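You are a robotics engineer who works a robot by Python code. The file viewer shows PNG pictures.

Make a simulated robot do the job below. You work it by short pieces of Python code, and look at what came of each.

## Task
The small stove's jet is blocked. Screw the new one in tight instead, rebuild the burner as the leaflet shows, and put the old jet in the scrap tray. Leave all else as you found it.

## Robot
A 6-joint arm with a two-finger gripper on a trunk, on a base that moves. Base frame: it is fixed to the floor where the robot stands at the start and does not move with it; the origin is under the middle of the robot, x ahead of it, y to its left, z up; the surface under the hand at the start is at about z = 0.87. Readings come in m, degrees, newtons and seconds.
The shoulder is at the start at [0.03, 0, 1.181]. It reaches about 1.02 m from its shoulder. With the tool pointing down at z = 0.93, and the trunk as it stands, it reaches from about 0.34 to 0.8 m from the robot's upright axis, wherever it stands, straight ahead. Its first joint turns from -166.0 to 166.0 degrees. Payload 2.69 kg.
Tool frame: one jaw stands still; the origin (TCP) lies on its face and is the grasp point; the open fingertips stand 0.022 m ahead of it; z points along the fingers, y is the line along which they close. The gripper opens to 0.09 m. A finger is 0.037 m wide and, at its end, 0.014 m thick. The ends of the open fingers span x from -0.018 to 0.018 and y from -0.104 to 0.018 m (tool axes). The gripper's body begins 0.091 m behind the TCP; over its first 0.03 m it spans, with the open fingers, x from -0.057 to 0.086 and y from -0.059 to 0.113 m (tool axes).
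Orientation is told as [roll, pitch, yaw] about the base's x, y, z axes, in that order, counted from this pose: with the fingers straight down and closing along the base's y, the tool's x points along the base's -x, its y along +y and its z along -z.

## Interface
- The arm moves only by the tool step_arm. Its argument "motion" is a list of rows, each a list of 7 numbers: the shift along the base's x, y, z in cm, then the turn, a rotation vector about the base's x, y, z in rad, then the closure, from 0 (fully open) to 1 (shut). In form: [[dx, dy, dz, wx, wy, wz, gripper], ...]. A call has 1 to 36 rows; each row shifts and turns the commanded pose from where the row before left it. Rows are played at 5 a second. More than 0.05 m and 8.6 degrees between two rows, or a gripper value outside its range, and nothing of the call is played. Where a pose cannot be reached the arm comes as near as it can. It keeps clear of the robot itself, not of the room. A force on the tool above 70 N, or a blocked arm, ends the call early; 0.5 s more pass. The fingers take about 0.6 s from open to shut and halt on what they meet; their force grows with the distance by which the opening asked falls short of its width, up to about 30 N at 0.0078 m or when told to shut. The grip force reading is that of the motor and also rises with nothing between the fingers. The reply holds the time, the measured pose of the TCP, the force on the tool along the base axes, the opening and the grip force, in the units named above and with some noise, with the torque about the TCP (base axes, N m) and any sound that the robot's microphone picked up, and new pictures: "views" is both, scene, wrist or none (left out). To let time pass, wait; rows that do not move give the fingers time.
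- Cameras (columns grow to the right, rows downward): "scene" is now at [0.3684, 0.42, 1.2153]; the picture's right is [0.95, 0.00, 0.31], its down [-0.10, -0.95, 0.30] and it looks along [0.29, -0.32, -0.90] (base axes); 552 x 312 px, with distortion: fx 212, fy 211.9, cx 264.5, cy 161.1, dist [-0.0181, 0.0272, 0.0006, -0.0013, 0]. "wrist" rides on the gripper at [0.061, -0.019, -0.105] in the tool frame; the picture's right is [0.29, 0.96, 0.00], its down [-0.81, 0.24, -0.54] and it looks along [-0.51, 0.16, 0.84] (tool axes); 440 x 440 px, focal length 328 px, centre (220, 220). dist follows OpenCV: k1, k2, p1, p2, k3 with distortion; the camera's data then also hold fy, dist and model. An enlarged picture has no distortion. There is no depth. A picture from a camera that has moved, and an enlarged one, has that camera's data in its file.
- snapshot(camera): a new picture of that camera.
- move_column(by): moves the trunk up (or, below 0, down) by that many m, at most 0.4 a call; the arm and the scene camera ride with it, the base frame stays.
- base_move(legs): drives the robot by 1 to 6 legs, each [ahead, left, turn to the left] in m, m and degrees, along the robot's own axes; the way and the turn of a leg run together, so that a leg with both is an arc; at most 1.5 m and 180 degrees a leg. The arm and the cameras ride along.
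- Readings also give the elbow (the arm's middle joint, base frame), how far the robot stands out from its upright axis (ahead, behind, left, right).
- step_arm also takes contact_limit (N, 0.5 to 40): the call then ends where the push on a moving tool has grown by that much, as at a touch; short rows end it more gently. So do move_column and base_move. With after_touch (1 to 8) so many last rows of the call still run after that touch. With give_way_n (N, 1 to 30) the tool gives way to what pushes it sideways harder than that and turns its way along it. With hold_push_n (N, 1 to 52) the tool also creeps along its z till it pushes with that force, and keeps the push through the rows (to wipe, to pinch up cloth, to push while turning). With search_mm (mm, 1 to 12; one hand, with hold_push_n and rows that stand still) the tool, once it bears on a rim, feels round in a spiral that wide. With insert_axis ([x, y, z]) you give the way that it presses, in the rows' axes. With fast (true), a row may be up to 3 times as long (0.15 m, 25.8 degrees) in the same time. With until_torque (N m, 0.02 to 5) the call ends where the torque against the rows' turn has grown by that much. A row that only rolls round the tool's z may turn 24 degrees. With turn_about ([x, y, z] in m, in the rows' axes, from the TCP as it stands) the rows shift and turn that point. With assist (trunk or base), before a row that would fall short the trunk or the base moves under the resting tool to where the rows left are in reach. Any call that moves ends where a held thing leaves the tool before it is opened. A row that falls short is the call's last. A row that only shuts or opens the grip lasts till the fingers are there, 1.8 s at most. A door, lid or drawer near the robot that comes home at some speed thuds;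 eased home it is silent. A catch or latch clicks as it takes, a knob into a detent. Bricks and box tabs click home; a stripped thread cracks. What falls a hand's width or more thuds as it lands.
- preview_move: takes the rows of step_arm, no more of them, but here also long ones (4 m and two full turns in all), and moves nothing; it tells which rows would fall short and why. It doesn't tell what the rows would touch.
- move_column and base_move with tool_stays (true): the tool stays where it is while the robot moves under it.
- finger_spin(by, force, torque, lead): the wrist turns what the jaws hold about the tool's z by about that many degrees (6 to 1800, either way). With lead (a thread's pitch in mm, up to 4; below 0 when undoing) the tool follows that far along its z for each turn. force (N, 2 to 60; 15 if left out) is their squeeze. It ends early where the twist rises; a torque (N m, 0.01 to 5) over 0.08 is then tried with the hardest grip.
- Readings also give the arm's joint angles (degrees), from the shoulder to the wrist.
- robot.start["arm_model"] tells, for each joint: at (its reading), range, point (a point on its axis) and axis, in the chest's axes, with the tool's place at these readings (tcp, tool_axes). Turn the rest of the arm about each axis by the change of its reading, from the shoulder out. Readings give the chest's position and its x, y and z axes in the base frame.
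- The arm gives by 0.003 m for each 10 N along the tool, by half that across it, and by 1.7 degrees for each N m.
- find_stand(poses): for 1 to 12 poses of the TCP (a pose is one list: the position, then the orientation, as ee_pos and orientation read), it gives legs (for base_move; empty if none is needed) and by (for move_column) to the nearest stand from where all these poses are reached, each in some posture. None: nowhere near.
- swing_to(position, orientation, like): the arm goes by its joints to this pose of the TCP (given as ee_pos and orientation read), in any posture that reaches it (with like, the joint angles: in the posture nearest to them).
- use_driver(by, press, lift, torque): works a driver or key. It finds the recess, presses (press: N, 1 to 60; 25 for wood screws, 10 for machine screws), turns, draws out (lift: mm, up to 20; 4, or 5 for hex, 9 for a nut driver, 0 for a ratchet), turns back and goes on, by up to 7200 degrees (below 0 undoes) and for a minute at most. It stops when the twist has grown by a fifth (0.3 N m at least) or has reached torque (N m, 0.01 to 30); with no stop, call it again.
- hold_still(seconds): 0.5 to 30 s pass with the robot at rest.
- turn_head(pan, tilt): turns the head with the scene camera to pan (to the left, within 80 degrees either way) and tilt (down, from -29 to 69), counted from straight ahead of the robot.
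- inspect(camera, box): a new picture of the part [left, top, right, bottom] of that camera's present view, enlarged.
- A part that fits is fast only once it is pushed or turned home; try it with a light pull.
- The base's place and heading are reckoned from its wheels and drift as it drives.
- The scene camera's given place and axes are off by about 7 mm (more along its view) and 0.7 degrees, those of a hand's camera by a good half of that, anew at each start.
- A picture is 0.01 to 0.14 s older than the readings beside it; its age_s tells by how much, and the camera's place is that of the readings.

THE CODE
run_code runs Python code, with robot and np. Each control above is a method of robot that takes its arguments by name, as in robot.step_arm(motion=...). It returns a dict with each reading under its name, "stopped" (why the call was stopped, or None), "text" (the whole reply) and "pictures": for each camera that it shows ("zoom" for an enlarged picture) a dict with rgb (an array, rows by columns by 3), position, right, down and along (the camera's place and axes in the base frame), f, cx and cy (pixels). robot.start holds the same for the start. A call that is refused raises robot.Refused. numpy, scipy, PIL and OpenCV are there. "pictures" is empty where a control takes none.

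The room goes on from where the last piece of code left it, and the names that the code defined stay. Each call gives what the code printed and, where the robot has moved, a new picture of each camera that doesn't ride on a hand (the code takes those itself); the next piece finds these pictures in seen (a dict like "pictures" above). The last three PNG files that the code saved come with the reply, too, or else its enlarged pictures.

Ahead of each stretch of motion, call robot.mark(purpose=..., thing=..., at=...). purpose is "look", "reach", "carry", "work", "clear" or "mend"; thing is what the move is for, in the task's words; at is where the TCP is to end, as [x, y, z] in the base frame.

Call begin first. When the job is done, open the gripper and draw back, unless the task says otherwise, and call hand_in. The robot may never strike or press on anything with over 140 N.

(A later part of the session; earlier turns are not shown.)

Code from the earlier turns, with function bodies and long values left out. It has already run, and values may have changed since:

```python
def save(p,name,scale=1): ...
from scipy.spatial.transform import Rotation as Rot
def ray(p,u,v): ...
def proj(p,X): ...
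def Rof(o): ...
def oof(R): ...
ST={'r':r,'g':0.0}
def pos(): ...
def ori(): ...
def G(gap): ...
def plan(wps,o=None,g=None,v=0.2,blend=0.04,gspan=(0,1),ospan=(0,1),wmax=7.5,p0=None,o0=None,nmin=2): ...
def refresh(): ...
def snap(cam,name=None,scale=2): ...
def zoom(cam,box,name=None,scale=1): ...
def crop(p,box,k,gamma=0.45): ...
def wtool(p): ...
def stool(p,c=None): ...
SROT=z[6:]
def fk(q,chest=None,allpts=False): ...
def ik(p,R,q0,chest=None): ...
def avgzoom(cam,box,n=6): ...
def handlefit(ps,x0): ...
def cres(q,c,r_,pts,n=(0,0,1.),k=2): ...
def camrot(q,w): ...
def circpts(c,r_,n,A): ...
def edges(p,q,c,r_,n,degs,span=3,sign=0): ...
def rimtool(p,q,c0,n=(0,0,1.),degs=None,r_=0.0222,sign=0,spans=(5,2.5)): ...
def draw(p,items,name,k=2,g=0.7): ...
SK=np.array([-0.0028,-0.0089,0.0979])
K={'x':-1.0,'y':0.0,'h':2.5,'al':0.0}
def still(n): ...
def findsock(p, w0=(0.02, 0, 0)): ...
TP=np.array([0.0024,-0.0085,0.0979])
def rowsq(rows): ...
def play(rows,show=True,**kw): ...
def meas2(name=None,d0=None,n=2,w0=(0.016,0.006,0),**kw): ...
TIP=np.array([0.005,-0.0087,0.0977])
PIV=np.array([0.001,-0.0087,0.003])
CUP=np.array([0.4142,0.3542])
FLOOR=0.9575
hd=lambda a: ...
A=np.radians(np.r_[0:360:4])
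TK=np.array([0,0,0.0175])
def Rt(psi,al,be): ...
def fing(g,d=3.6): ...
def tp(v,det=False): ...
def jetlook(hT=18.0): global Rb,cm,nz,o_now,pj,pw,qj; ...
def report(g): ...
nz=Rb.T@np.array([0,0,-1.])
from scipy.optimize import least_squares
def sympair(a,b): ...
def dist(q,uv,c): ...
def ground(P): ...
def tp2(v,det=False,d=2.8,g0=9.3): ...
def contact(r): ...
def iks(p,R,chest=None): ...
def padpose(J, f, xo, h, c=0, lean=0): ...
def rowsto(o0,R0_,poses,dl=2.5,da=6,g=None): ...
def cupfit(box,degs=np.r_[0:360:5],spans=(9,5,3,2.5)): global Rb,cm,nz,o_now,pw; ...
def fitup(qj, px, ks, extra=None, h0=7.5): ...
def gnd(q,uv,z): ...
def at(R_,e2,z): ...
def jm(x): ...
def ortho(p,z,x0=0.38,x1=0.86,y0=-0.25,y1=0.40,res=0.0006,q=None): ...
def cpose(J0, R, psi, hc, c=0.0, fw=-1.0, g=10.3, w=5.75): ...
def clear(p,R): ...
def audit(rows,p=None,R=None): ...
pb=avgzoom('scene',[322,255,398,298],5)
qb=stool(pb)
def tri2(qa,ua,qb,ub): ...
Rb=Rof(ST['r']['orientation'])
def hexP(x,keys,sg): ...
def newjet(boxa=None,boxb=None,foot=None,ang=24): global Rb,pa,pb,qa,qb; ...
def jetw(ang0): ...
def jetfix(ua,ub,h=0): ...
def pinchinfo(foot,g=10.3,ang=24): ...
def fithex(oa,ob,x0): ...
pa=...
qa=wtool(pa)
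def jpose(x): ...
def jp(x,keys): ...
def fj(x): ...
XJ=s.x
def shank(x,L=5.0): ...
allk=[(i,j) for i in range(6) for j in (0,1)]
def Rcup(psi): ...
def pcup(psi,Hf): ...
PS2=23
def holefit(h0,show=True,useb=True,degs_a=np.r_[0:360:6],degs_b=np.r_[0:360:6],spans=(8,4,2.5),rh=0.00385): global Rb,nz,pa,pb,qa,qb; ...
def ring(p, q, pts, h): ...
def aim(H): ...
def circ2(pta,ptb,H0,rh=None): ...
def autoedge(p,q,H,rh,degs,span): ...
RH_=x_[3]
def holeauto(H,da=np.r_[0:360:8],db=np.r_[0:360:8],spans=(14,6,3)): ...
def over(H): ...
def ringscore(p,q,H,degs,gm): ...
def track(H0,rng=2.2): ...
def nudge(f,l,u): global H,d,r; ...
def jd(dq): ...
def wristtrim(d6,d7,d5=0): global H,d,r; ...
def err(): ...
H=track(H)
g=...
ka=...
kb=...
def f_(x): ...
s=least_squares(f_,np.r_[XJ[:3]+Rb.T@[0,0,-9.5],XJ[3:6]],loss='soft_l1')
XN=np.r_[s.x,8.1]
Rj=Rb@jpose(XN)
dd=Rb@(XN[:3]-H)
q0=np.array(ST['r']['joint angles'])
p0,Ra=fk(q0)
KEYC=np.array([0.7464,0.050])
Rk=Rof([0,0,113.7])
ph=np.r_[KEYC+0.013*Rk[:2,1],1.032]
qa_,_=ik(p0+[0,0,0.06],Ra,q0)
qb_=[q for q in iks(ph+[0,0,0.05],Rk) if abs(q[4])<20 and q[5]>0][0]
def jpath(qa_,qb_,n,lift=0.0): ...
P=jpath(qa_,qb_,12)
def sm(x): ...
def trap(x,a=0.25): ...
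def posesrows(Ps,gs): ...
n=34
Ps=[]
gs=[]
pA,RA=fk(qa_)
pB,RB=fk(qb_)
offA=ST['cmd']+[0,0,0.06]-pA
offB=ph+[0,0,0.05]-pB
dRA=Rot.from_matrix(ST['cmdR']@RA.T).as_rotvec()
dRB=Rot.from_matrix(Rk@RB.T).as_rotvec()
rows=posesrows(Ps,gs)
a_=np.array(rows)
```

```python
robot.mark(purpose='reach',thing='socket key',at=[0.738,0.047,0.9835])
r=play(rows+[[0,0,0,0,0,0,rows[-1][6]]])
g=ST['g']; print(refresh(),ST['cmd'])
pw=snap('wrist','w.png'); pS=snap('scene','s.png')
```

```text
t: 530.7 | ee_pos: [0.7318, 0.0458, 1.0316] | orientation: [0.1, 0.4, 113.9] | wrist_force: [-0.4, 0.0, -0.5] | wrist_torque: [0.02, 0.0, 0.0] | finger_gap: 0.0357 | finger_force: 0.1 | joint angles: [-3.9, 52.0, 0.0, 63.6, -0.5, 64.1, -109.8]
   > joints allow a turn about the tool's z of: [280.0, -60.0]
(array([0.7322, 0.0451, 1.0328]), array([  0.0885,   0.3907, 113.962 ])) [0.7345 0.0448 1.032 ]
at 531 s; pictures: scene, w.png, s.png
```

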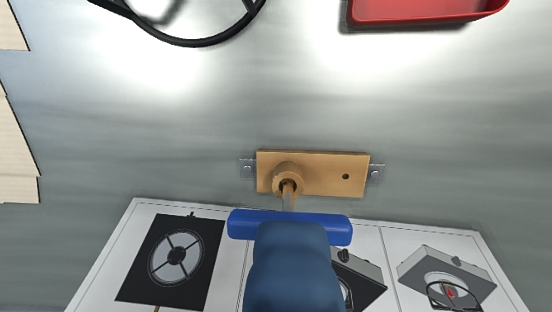

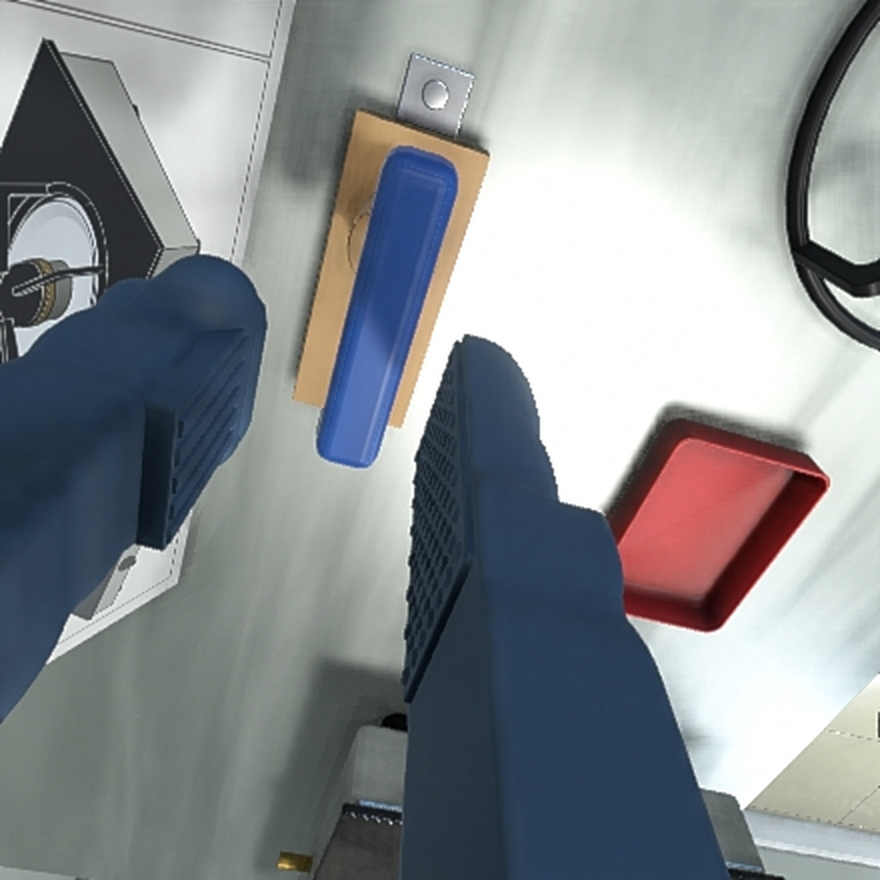

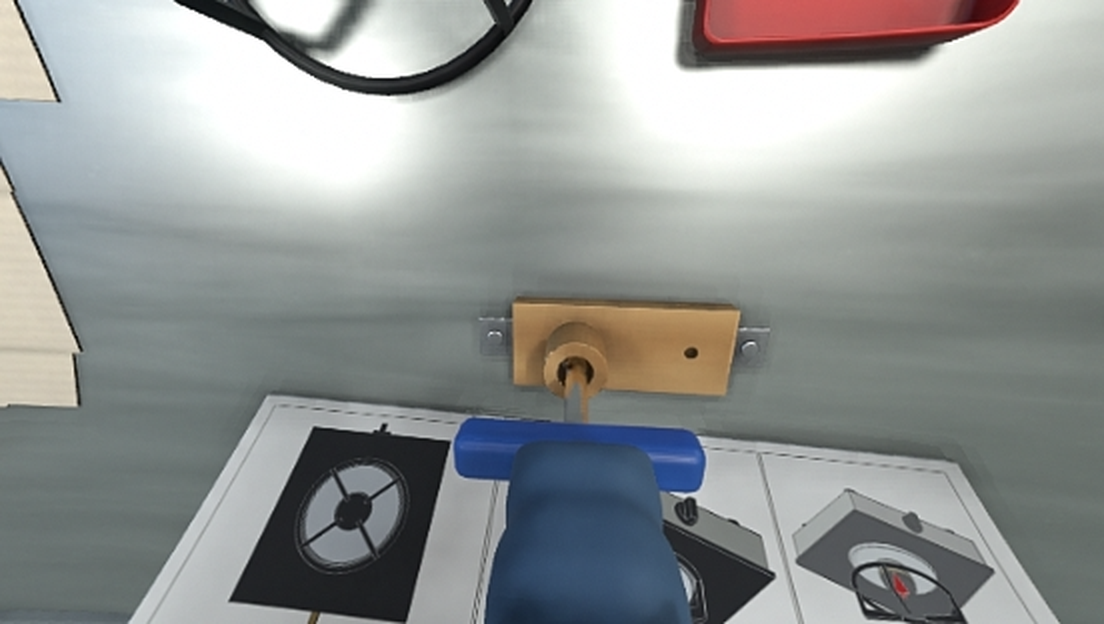

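```python
x,e=handlefit([(pw,wtool(pw)),(pS,stool(pS))],[0,-0.013,0.049,0]); print(x*[1000,1000,1000,1],e)
x1,e=handlefit([(pw,wtool(pw))],[0,-0.013,0.049,0]); print(x1*[1000,1000,1000,1],e)
print(TK,SK,TP,TIP,PIV,K)
```

```text
[ -0.5291 -15.1965  50.1657   0.4794] 1.111512139011182
[ -0.6022 -14.7784  52.2322   0.2144] 0.2784015202022735
[0.     0.     0.0175] [-0.0028 -0.0089  0.0977] [ 0.005  -0.0087  0.0977] [ 0.005  -0.0087  0.0977] [ 0.001  -0.0087  0.003 ] {'x': np.float64(-22.8), 'y': np.float64(0.0), 'h': np.float64(21.700000000000003), 'al': np.float64(-12.0), 'sp': 0, 'psi': np.float64(235.0)}
at 531 s; pictures: none, as the robot has not moved
```

```python
Rb=Rof(ori()); dlt=Rb@np.array([-0.0005,-0.0035,0.0])+[0,0,-0.0487]
N=10; rows=[[*(dlt/N*100),0,0,0,G(0.036)+(G(0.027)-G(0.036))*(i+1)/N] for i in range(N)]
r=play(rows,contact_limit=5)
print(refresh(),ST['cmd'])
pw=snap('wrist','w.png'); pS=zoom('scene',[220,140,360,220],'s.png',2)
```

```text
t: 533.1 | ee_pos: [0.7352, 0.0479, 0.9832] | orientation: [0.0, 0.4, 113.9] | wrist_force: [0.0, 0.0, 0.7] | wrist_torque: [-0.01, 0.0, -0.01] | finger_gap: 0.0278 | finger_force: 0.1 | joint angles: [-4.0, 55.6, 0.0, 64.3, -0.4, 59.7, -109.7]
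   > joints allow a turn about the tool's z of: [280.0, -60.0]
(array([0.7343, 0.047 , 0.9852]), array([ -0.1057,   0.2667, 113.8285])) [0.7375 0.0467 0.9833]
at 533 s; pictures: scene, w.png, s.png
```

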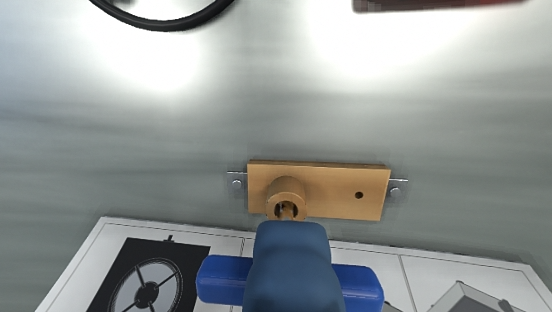

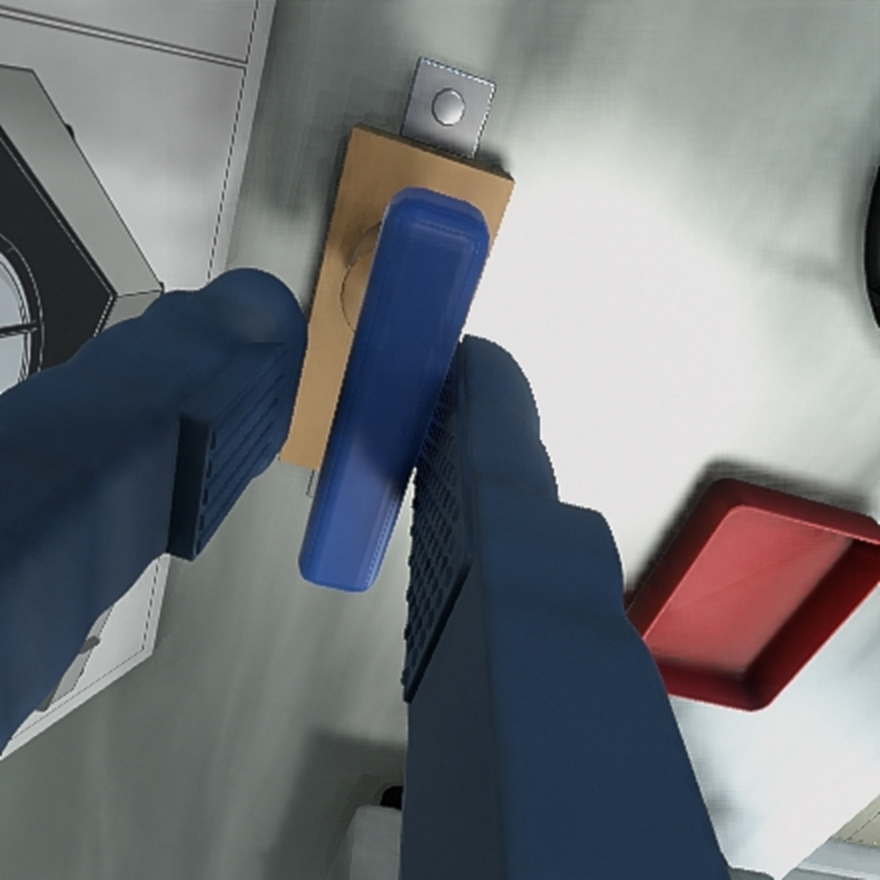

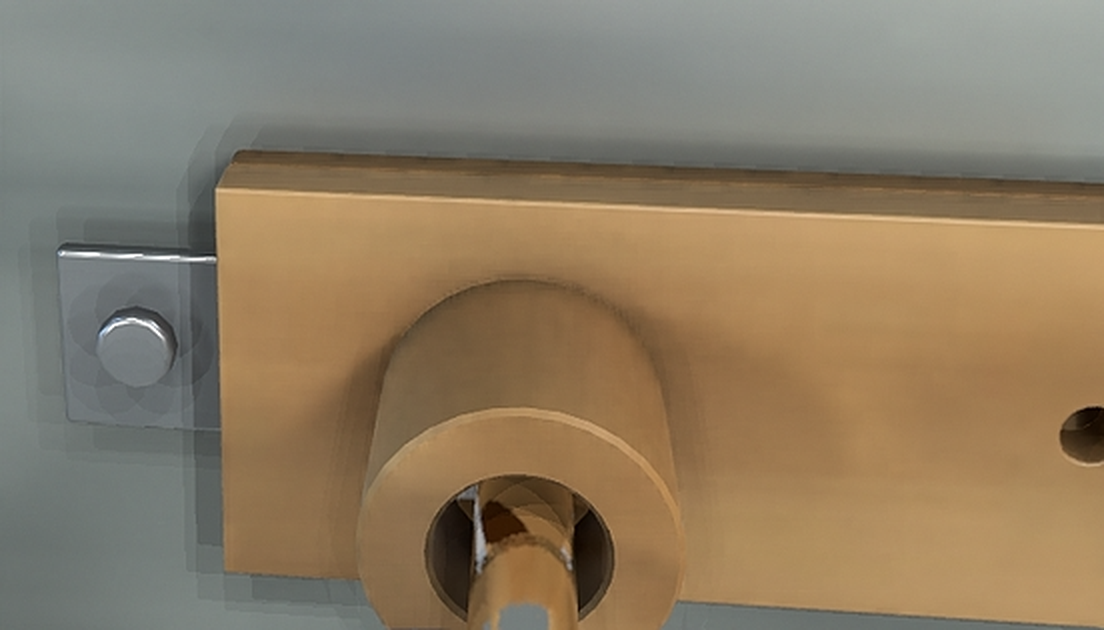

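```python
x1,e=handlefit([(pw,wtool(pw))],[0,-0.0115,0.003,0]); print(x1*[1000,1000,1000,1],e)
```

```text
[  0.9334 -10.8532   2.8373   0.1263] 0.8379146966718038
at 533 s; pictures: none, as the robot has not moved
```

```python
Rb=Rof(ori()); dlt=Rb@np.array([0.0005,-0.0018,0.0003])
r=play([[*(dlt*100),0,0,0,G(0.023)],[0,0,0,0,0,0,1.0],[0,0,0,0,0,0,1.0]])
print(refresh(),ST['cmd'])
pw=snap('wrist','w.png'); pS=zoom('scene',[220,140,360,220],'s.png',2)
x1,e=handlefit([(pw,wtool(pw))],[0,-0.0087,0.003,0]); print(x1*[1000,1000,1000,1],e)
```

```text
t: 534.0 | ee_pos: [0.7386, 0.0476, 0.9836] | orientation: [0.0, 0.4, 113.8] | wrist_force: [0.3, -0.4, 0.7] | wrist_torque: [-0.04, 0.0, 0.01] | finger_gap: 0.0167 | finger_force: 29.6 | joint angles: [-4.0, 56.1, 0.0, 63.3, -0.5, 60.2, -109.6]
   > mean force: [0.04, -0.6, -0.1]
   > joints allow a turn about the tool's z of: [280.0, -60.0]
(array([0.7369, 0.0471, 0.9841]), array([ -0.01  ,   0.3233, 113.8952])) [0.7393 0.0469 0.983 ]
[ 0.0551 -9.1107  2.3562 -0.1794] 1.4588712644014576
at 534 s; pictures: scene, w.png, s.png
```

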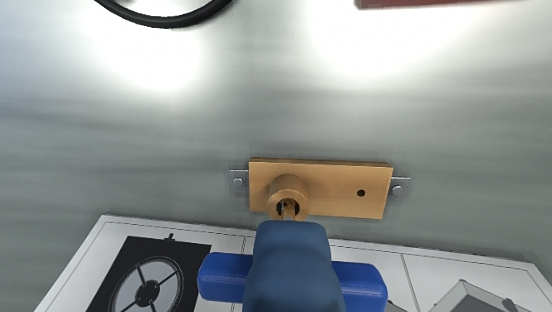

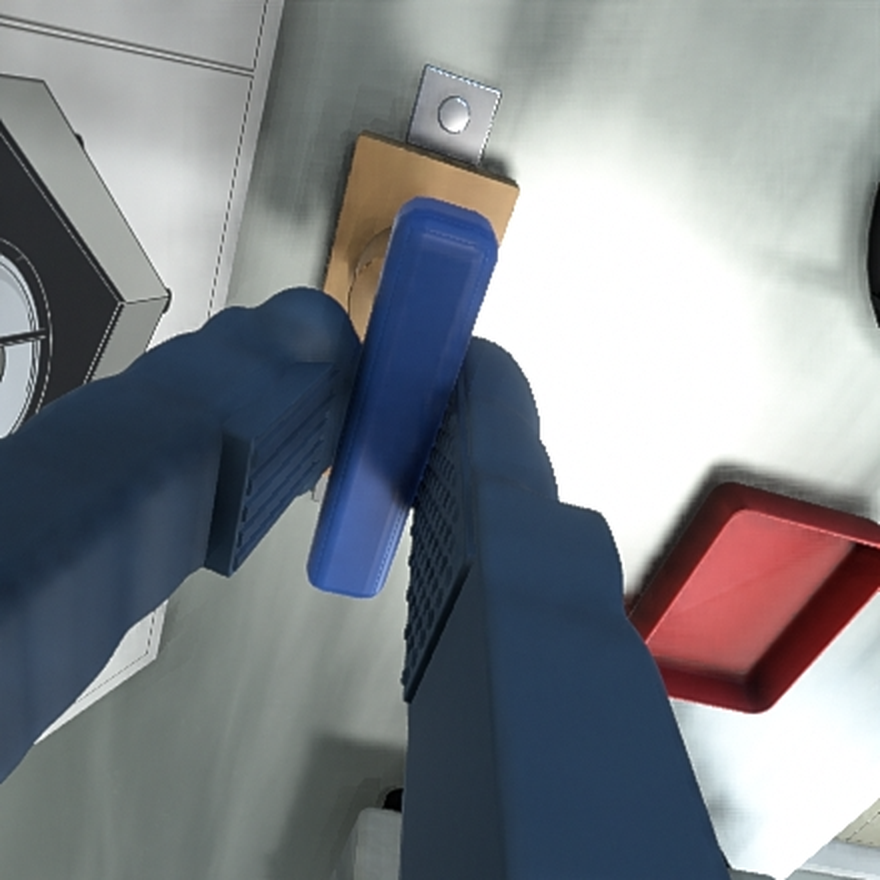

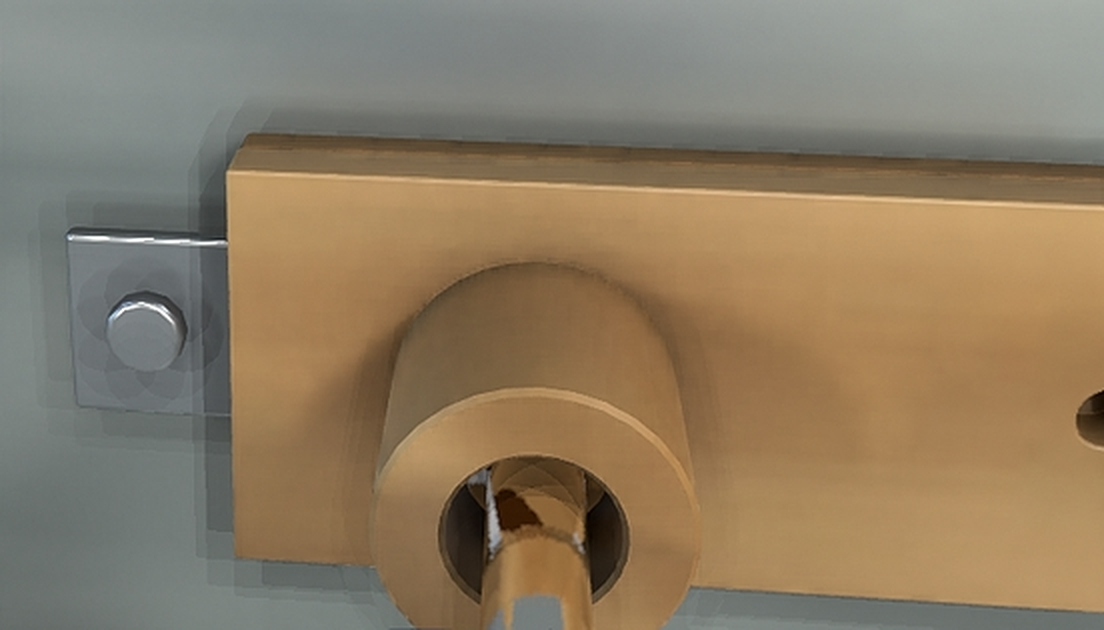

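```python
KREF=dict(cmd=ST['cmd'].copy(),R=ST['cmdR'].copy(),cam=pos().copy(),ori=np.array(ori()),head=avgzoom('scene',[258,165,312,205],3),wrist=avgzoom('wrist',[150,20,290,160],3),q=ST['r']['joint angles'])
TK=np.array([0,-0.0087,0.0977]); TIP=TK.copy(); TP=TK.copy()
o=[0,0,173.6]; tgt=np.r_[CUP,FLOOR+0.024]-Rof(o)@TK; print(tgt)
c0=ST['cmd'].copy()
rows=plan([c0+[0,0,0.135],tgt+[0,0,0.04],tgt],o,None,v=0.2,blend=0.07,ospan=(0.2,0.9),p0=c0,o0=oof(ST['cmdR']))
p=c0.copy()
for w_ in rows: p=p+np.array(w_[:3])/100; print((p*1000).round(0),end=' ')
print(); print(rowsq(rows)[-1].round(0)); print(robot.preview_move(motion=np.array(rows).tolist())['text'])
```

```text
[0.4132 0.3456 1.0792]
[739.  47. 992.] [ 739.   47. 1012.] [ 739.   47. 1042.] [ 736.   50. 1080.] [ 718.   66. 1109.] [ 691.   91. 1118.] [ 663.  117. 1118.] [ 634.  143. 1118.] [ 606.  169. 1118.] [ 578.  195. 1119.] [ 549.  221. 1119.] [ 521.  247. 1119.] [ 493.  273. 1119.] [ 465.  299. 1119.] [ 437.  324. 1119.] [ 417.  342. 1107.] [ 413.  346. 1088.] [ 413.  346. 1079.] 
[ -43.   24.    0.  107.   -0.   49. -131.]
every row is in reach
at 534 s; pictures: scene, 2628_zoom.png, 2630_zoom.png, 2632_zoom.png
```

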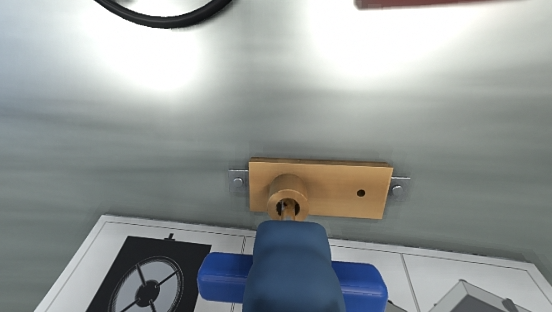

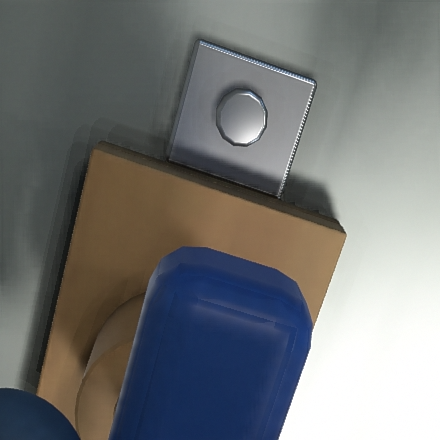

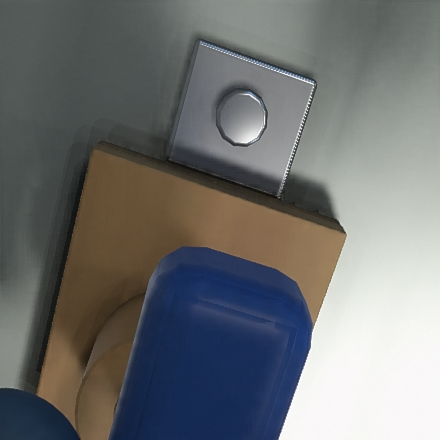

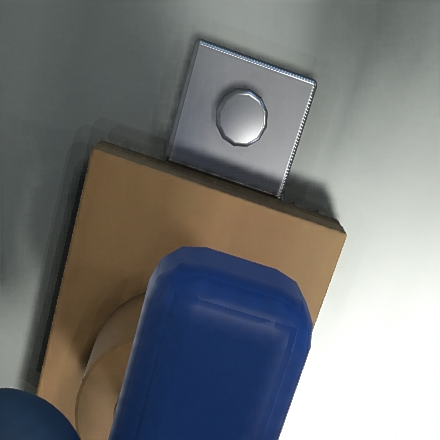

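```python
robot.mark(purpose='carry',thing='socket key',at=tgt.round(4).tolist())
r0=[[0,0,z,0,0,0,1.0] for z in (0.4,0.8,1.0,1.2)]
rows=r0+plan([c0+[0,0,0.135],tgt+[0,0,0.04],tgt],o,None,v=0.2,blend=0.06,ospan=(0.15,0.9),p0=c0+[0,0,0.034],o0=oof(ST['cmdR']))
r=play(rows+still(1)); print(refresh(),ST['cmd'])
pw=snap('wrist','w.png'); pS=avgzoom('scene',[250,140,330,220],3); save(pS,'s.png',2)
```

```text
t: 539.3 | ee_pos: [0.413, 0.347, 1.0785] | orientation: [-0.1, 0.1, 173.7] | wrist_force: [0.1, 0.2, -1.5] | wrist_torque: [0.01, 0.0, 0.0] | finger_gap: 0.0167 | finger_force: 30.1 | joint angles: [-42.2, 24.4, 0.0, 106.7, 0.0, 48.6, -131.4]
   > joints allow a turn about the tool's z of: [300.0, -40.0]
(array([0.4121, 0.3445, 1.0794]), array([ -0.1557,   0.0767, 173.6754])) [0.4132 0.3456 1.0792]
at 539 s; pictures: scene, w.png, s.png
```

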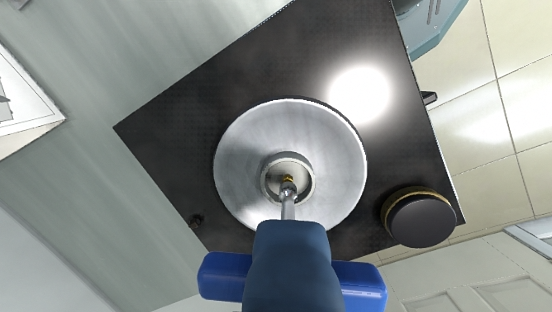

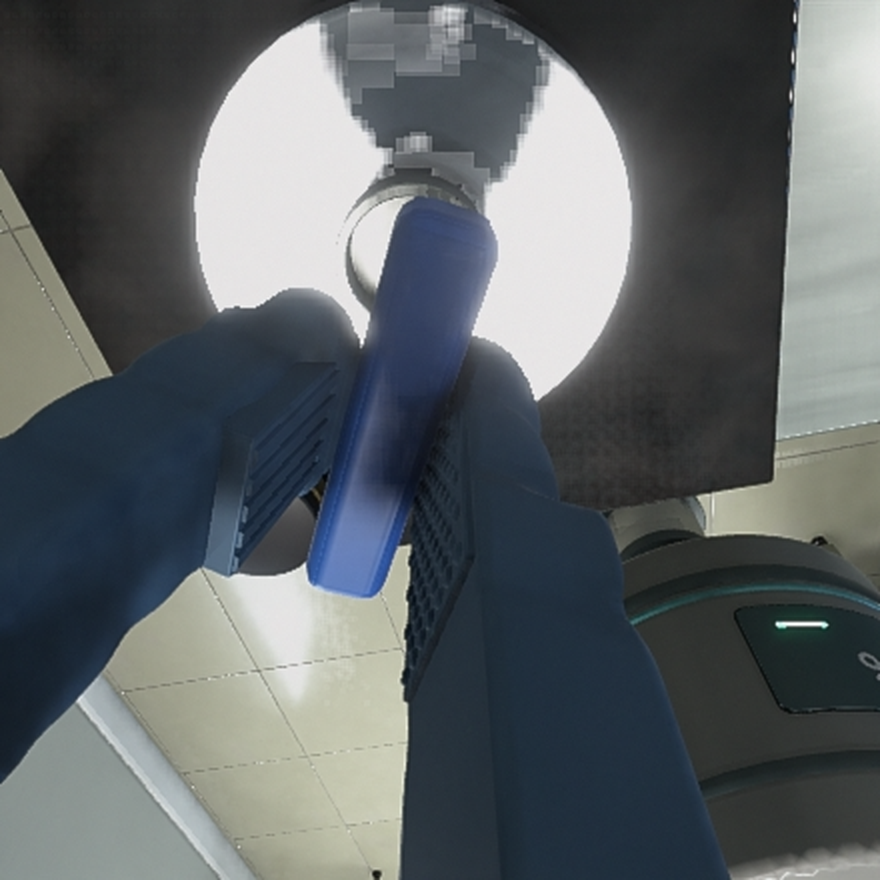

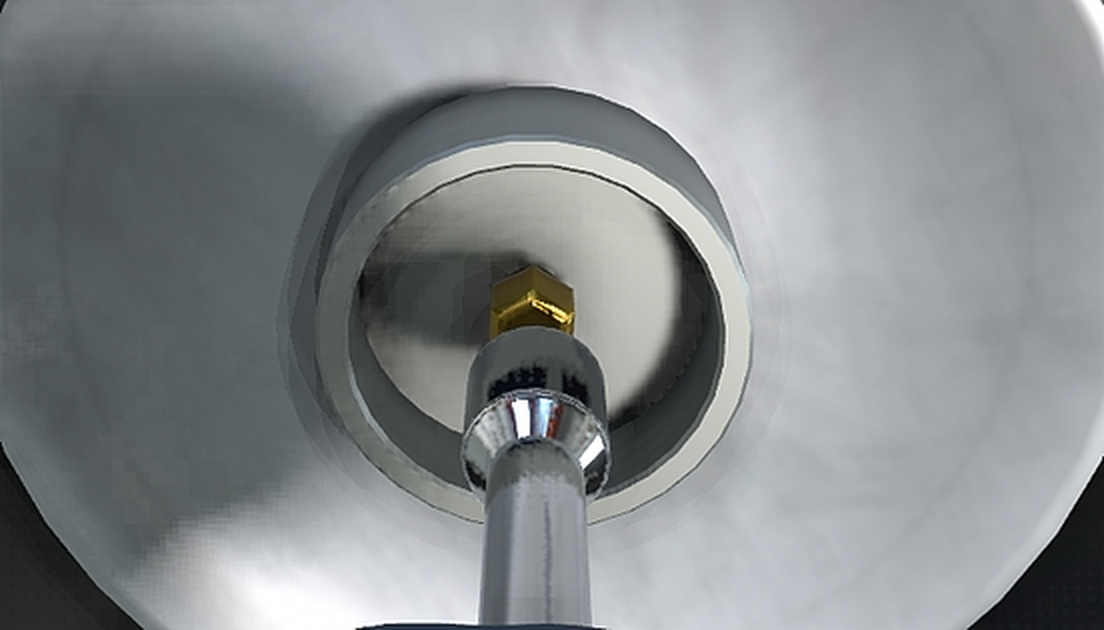

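```python
m=meas2('o.png',d0=[0,0,0.010],n=4,w0=(0,0,0))
```

```text
mouth from cup centre: e1 0.1  e2 -0.6  above floor 26.9 mm  (res 0.14) w [0.0151 0.0046]
at 539 s; pictures: o.png
```

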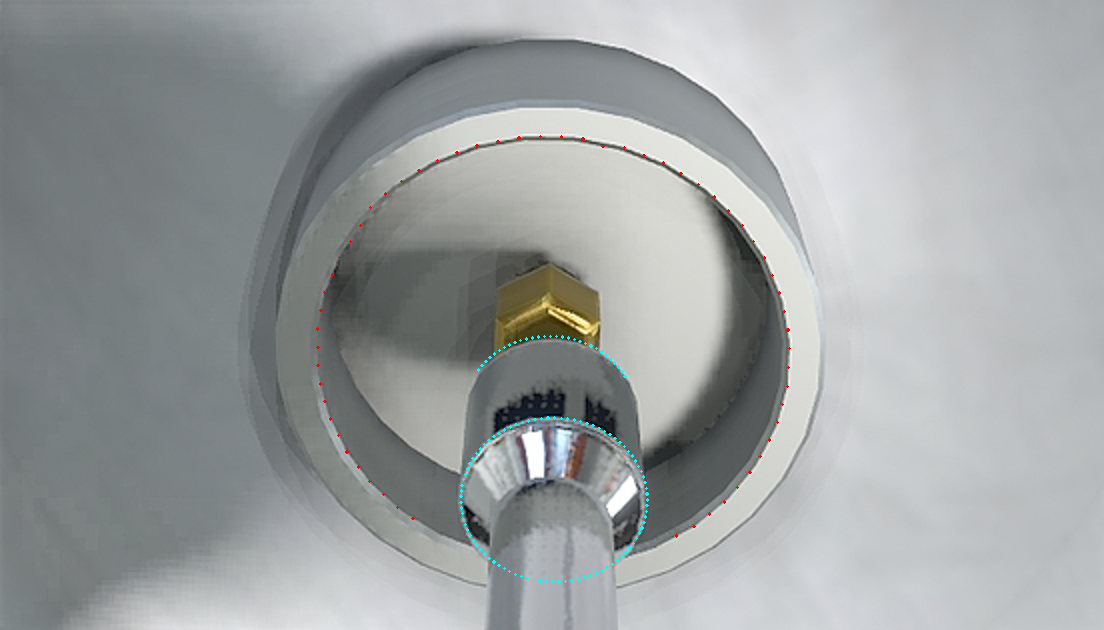

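```python
pw=avgzoom('wrist',[160,75,260,175],6); qw=wtool(pw); qs=stool(m)
Rb=Rof(m['o']); nz=Rb.T@[0,0,-1.]
c_,res,Es=rimtool(m,qs,m['c'],nz,np.r_[-55:236:4],r_=0.0228,spans=(12,5,2.5)); print('head only',c_*1000,res)
co,res,Eo=rimtool(m,qs,c_,nz,np.r_[-55:236:4],r_=0.0262,spans=(5,2.5)); print('head only outer',co*1000,res)
draw(pw,[(proj(qw,circpts(c_,0.0228,nz,A)),'red'),(proj(qw,circpts(c_,0.0262,nz,A)),'yellow'),(proj(qw,circpts(c_+nz*0.014,0.0228,nz,A)),'cyan')],'a.png',2,1.6)
crop(pw,[0,0,440,440],2,2.0).save('b.png')
```

```text
head only [ -3.2425  -7.1788 102.5211] 0.22575113106702502
head only outer [ -1.9358 -10.7339 106.6105] 0.047475359522718835
at 539 s; pictures: a.png, b.png
```

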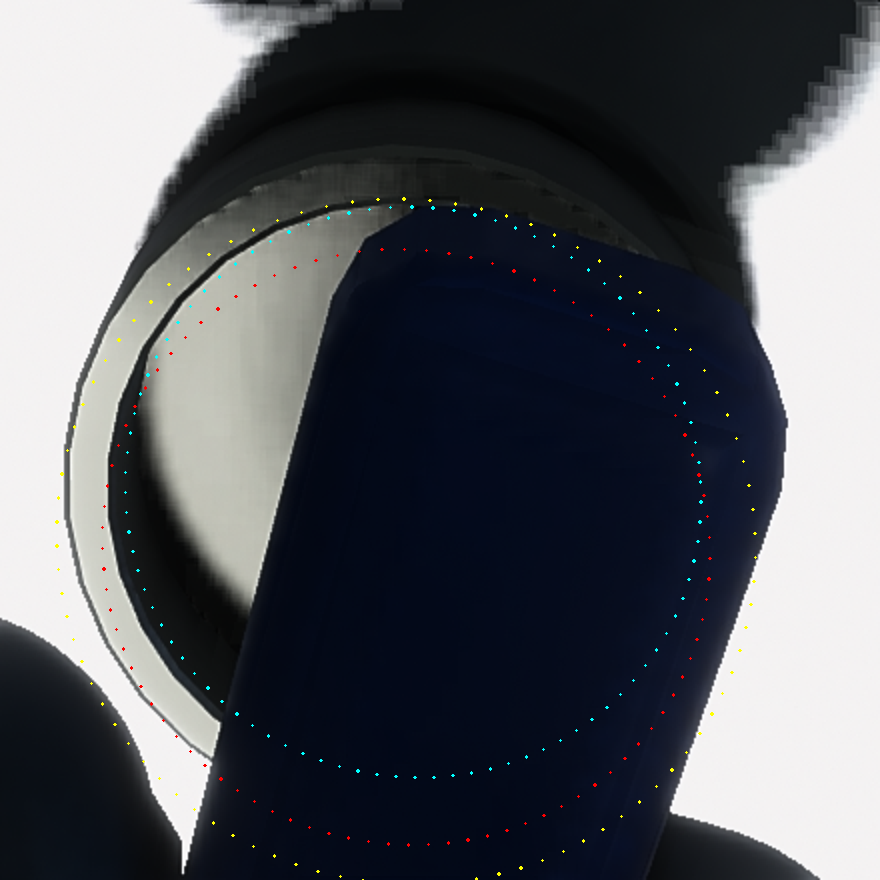

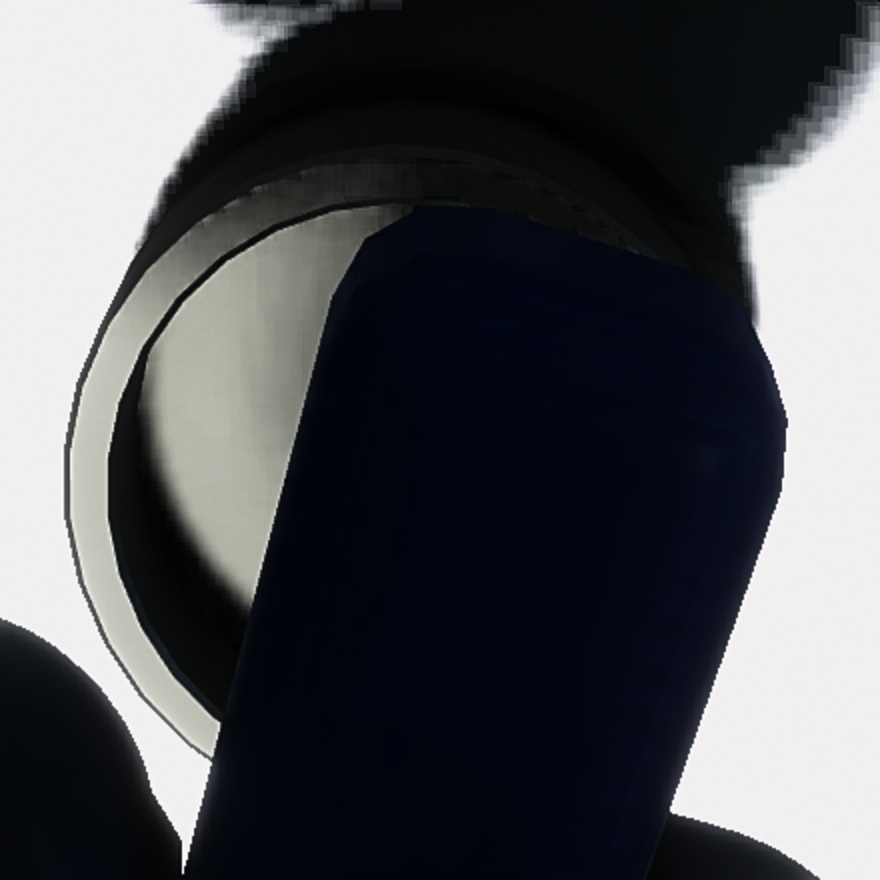

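```python
PW=np.array([(108,455),(108,517),(119,575),(143,630),(178,678),(218,720),(120,400),(144,345),(176,298),(222,258),(275,228),(330,208),(395,199),(455,200)],float)
c1,res,E1_=rimtool(m,m['q'],m['c'],nz,np.r_[-55:236:4],r_=0.0228,spans=(2.5,)); print(c1*1000,res)
def f_(x,rr=None): 
    r_=x[3] if rr is None else rr
    return np.r_[cres(qw,x[:3]/1000,r_/1000,PW,nz,2),0.5*cres(qs,x[:3]/1000,r_/1000,E1_,nz,1)]
s=least_squares(f_,[0,-9,108,22.8],loss='cauchy',f_scale=0.1); print('stereo',s.x,np.abs(s.fun[:14]).mean(),np.abs(s.fun[14:]).mean()*2)
s2=least_squares(lambda x:cres(qs,x/1000,0.0228,E1_,nz,1),[0,-9,108],loss='cauchy',f_scale=0.1); print('head',s2.x)
s3=least_squares(lambda x:cres(qw,x/1000,0.0228,PW,nz,2),[0,-9,108],loss='cauchy',f_scale=0.1); print('wrist',s3.x)
# socket ray in the plain head calibration
uv=proj(m['q'],[SK,SK-[0,0,0.016]])
for (u,v),z in zip(uv,(97.7,81.7)):
    o_,d_=ray(qs,u,v); print((o_+d_*(z/1000-o_[2])/d_[2])*1000, 'slope',d_[:2]/d_[2])
print(SROT)
```

```text
[ -3.1933  -9.4082 110.7691] 0.12886777740734984
stereo [ -2.1283  -8.911  102.807   22.0311] 1.6098449079426704 0.1609430295160914
head [ -2.3695 -12.1138 109.2937]
wrist [ -1.4228  -8.1135 109.094 ]
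[ -2.1121 -12.1911  97.7   ] slope [-0.0397 -0.5277]
[ -2.1849 -12.0171  81.7   ] slope [-0.0443 -0.5808]
[ 0.0007  0.0003 -0.0011 -0.0122  0.0123 -0.0079]
at 539 s; pictures: none, as the robot has not moved
```

```python
SK=np.array([-0.0012,-0.0086,0.0979]); TK=SK.copy(); TP=SK.copy(); TIP=SK.copy()
PWrel=PW.copy()
def meas3(name='o.png',h=None,n=4,cw0=None):
    # rim by the wrist camera (tool frame), socket against rim by the head camera
    global pw,m,cW
    Rb=Rof(ori()); nz=Rb.T@[0,0,-1.]
    m=avgzoom('scene',[256,147,320,211],n); w=findsock(m,(0.016,0.006,0)); q=camrot(stool(m),w); m['q']=q
    c0=SK+nz*(h-14)/1000; best=None
    for dx,dy in [(0,0),(.0015,0),(-.0015,0),(0,.0015),(0,-.0015)]:
        c,res,E=rimtool(m,q,c0+[dx,dy,0],nz,np.r_[-55:236:4],r_=0.0262,spans=(6,3,2))
        sc=(np.abs(cres(q,c,0.0262,E,nz,1))<0.12).sum()
        if best is None or sc>best[0]: best=(sc,c,res,E)
    sc,c,res,E=best
    s=least_squares(lambda x:cres(q,np.r_[x[:2],c0[2]*1000]/1000,x[2]/1000,E,nz,1),np.r_[c[:2]*1000,26.2],loss='cauchy',f_scale=0.1)
    cf=np.r_[s.x[:2],c0[2]*1000]; dd=(SK*1000-cf); dd=dd-nz*(dd@nz)
    d2=(SK-c)*1000; print('head: free fit h %.1f mouth-cup tool xy %s | at h=%.1f: %s r=%.2f (inl %d) w'%(14-d2@nz,(d2-nz*(d2@nz))[:2].round(2),h,dd[:2].round(2),s.x[2],sc),np.round(w[:2],4))
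    m['c']=cf/1000; m['dt']=dd; m['d']=Rb@(SK-cf/1000)
    draw(m,[(E,'red'),(proj(q,circpts(SK-[0,0,0.016],0.0078,[0,0,1],A)),'cyan'),(proj(q,circpts(SK,0.0078,[0,0,1],A[8:38])),'cyan')],name,2)
    return m
m=meas3(h=25.3)
```

```text
head: free fit h 27.3 mouth-cup tool xy [-0.32  0.98] | at h=25.3: [-0.36  0.05] r=25.91 (inl 52) w [ 0.0177 -0.0044]
at 539 s; pictures: o.png
```

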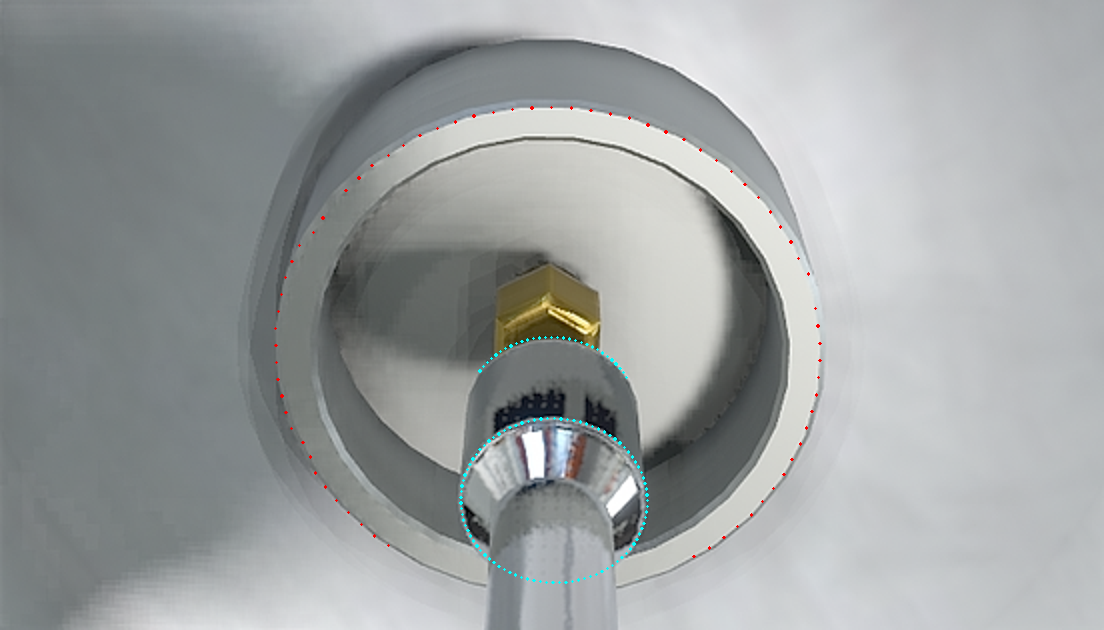

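```python
robot.mark(purpose='work',thing='new jet',at=[0.413,0.3456,1.059])
z_a=pos()[2]
r=play([[0,0,-0.55,0,0,0,1.0],[0,0,-0.35,0,0,0,1.0],[0,0,-0.12,0,0,0,1.0]]+still(1)); print(refresh(),ST['cmd'])
h=25.3-(z_a-pos()[2])*1000; print(h)
m=meas3(h=h)
pw=avgzoom('wrist',[160,85,260,185],6); crop(pw,[0,0,440,440],2,2.0).save('b.png')
pz=avgzoom('scene',[268,168,308,194],6); crop(pz,[0,0,pz['rgb'].shape[1],pz['rgb'].shape[0]],2,0.8).save('a.png')
```

```text
t: 540.2 | ee_pos: [0.4119, 0.3456, 1.0683] | orientation: [-0.1, 0.1, 173.7] | wrist_force: [-1.4, 0.8, -0.8] | wrist_torque: [-0.01, -0.01, 0.01] | finger_gap: 0.0167 | finger_force: 30.1 | joint angles: [-42.2, 25.0, 0.0, 107.4, -0.1, 47.4, -131.3]
   > joints allow a turn about the tool's z of: [300.0, -40.0]
(array([0.4109, 0.3437, 1.069 ]), array([ -0.1559,   0.061 , 173.6474])) [0.4132 0.3456 1.069 ]
14.916641940779252
head: free fit h 15.9 mouth-cup tool xy [-1.52  0.39] | at h=14.9: [-1.54 -0.1 ] r=26.05 (inl 58) w [ 0.0182 -0.0039]
at 540 s; pictures: scene, o.png, b.png, a.png
```

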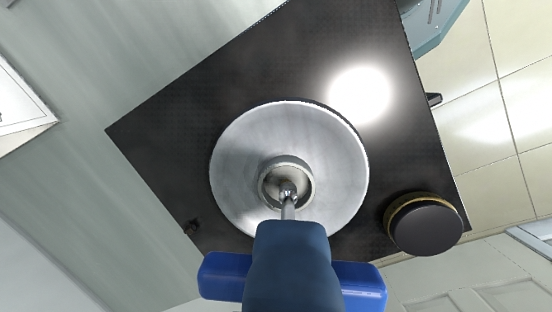

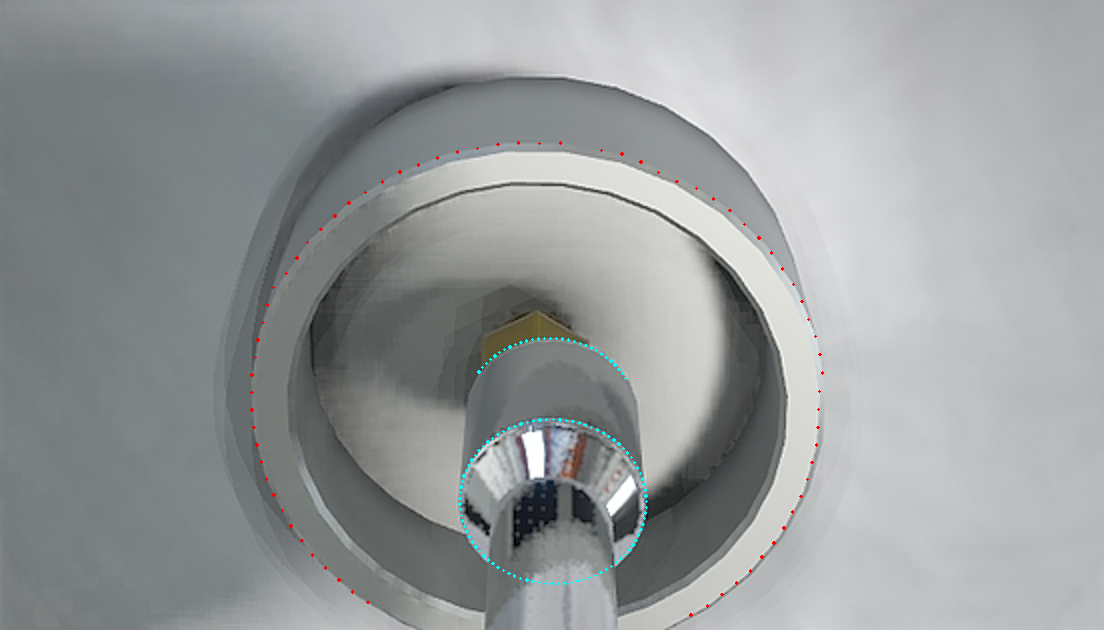

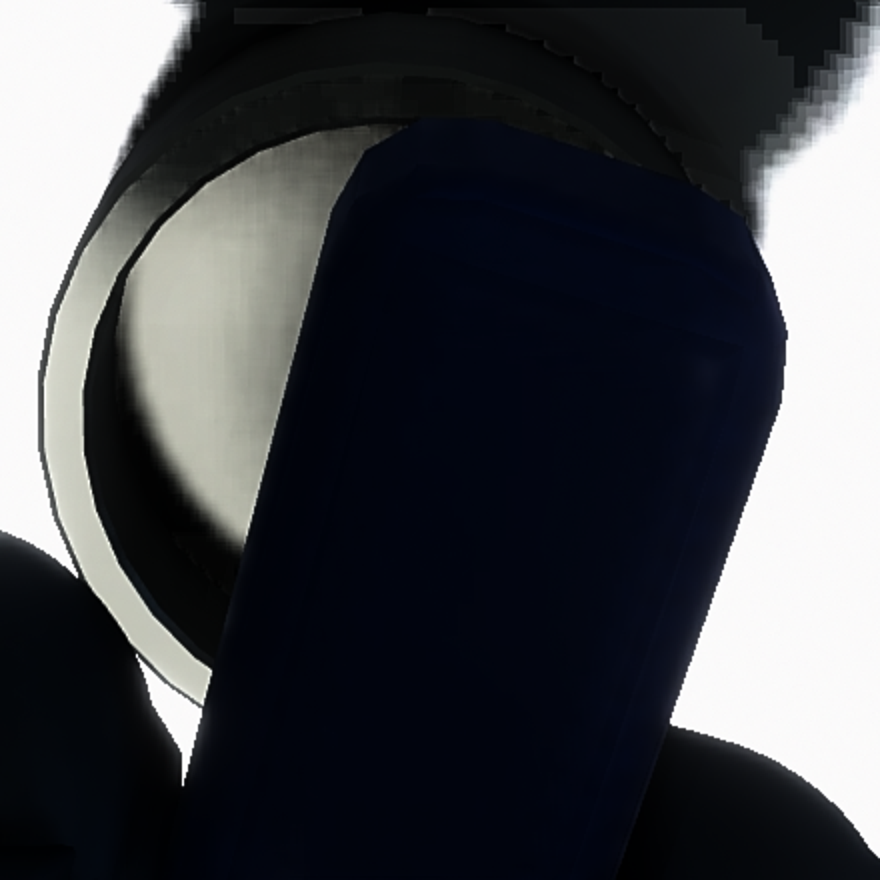

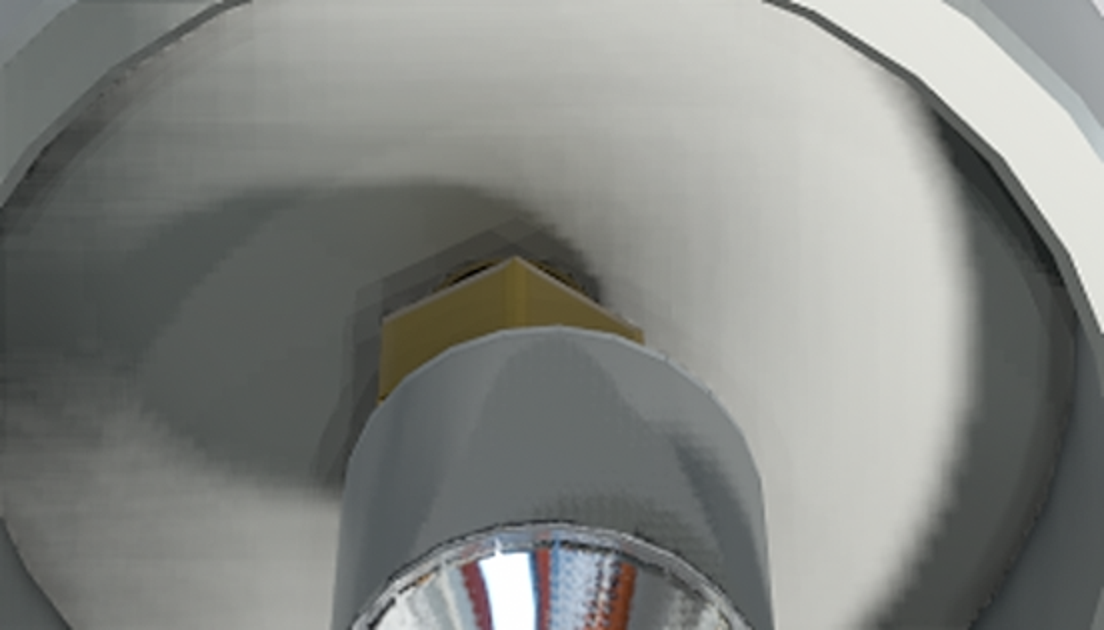

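```python
def wrim(c0,name='b.png'):
    global pw
    Rb=Rof(ori()); nz=Rb.T@[0,0,-1.]
    pw=avgzoom('wrist',[160,85,260,185],6); q=wtool(pw); g_=np.asarray(pw['rgb']).mean(2)
    c=np.array(c0)/1000; dg=np.r_[150:335:4]
    for sp in (7,4,2.5):
        uv=proj(q,circpts(c,0.0228,nz,np.radians(dg)))
        E=edges(pw,q,c,0.0228,nz,dg,sp,1)
        s=least_squares(lambda x:cres(q,x,0.0228,E,nz,1),c,x_scale=1e-3,loss='cauchy',f_scale=0.1); c=s.x
    draw(pw,[(E,'red'),(proj(q,circpts(c,0.0228,nz,A)),'cyan')],name,2,1.0); print('wrist rim',(c*1000).round(2),np.median(np.abs(s.fun)).round(3),len(E)); return c
PW=np.array([(83,385),(86,450),(99,510),(124,570),(160,620),(208,668),(94,328),(118,272),(153,222),(200,180),(258,147),(315,126),(380,118)],float)
s3=least_squares(lambda x:cres(wtool(pw),x/1000,0.0228,PW,nz,2),[0,-9,99],loss='cauchy',f_scale=0.1); print('wrist',s3.x,np.abs(s3.fun).max())
cW=wrim(s3.x)
```

```text
wrist [ -0.269   -9.0686 100.1838] 0.22065402781394974
wrist rim [ 0.49 -8.79 97.57] 0.03 34
at 540 s; pictures: b.png
```

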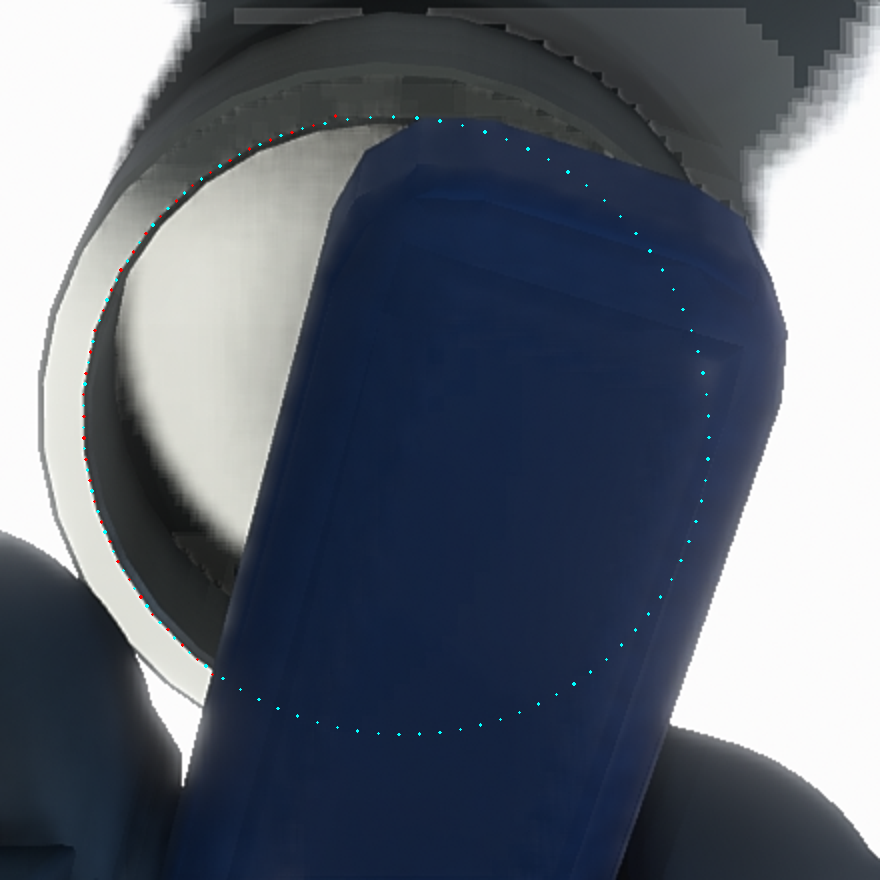

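```python
z_a=pos()[2]; h_a=h
r=play([[0.15,0.025,0.2,0,0,0,1.0],[0,0,-0.15,0,0,0,1.0],[0,0,-0.10,0,0,0,1.0]]+still(1)); print(refresh(),ST['cmd'])
h=h_a-(z_a-pos()[2])*1000; print(h)
m=meas3(h=h+0.6); cW=wrim([-1.2,-8.6,98])
pz=avgzoom('scene',[268,168,308,194],6); crop(pz,[0,0,pz['rgb'].shape[1],pz['rgb'].shape[0]],2,0.8).save('a.png')
```

```text
t: 541.3 | ee_pos: [0.4138, 0.3466, 1.067] | orientation: [-0.1, 0.1, 173.7] | wrist_force: [0.0, -0.7, -1.5] | wrist_torque: [0.0, 0.04, -0.01] | finger_gap: 0.0167 | finger_force: 29.4 | joint angles: [-42.1, 25.3, 0.0, 107.1, -0.1, 47.3, -131.4]
   > joints allow a turn about the tool's z of: [300.0, -40.0]
(array([0.414 , 0.3455, 1.0676]), array([ -0.1477,   0.1067, 173.5687])) [0.4147 0.3458 1.0685]
13.57075033760159
head: free fit h 14.4 mouth-cup tool xy [ 0.63 -0.49] | at h=14.2: [ 0.62 -0.6 ] r=26.17 (inl 55) w [ 0.0182 -0.0039]
wrist rim [-1.85 -7.93 96.62] 0.025 33
at 541 s; pictures: scene, o.png, b.png, a.png
```

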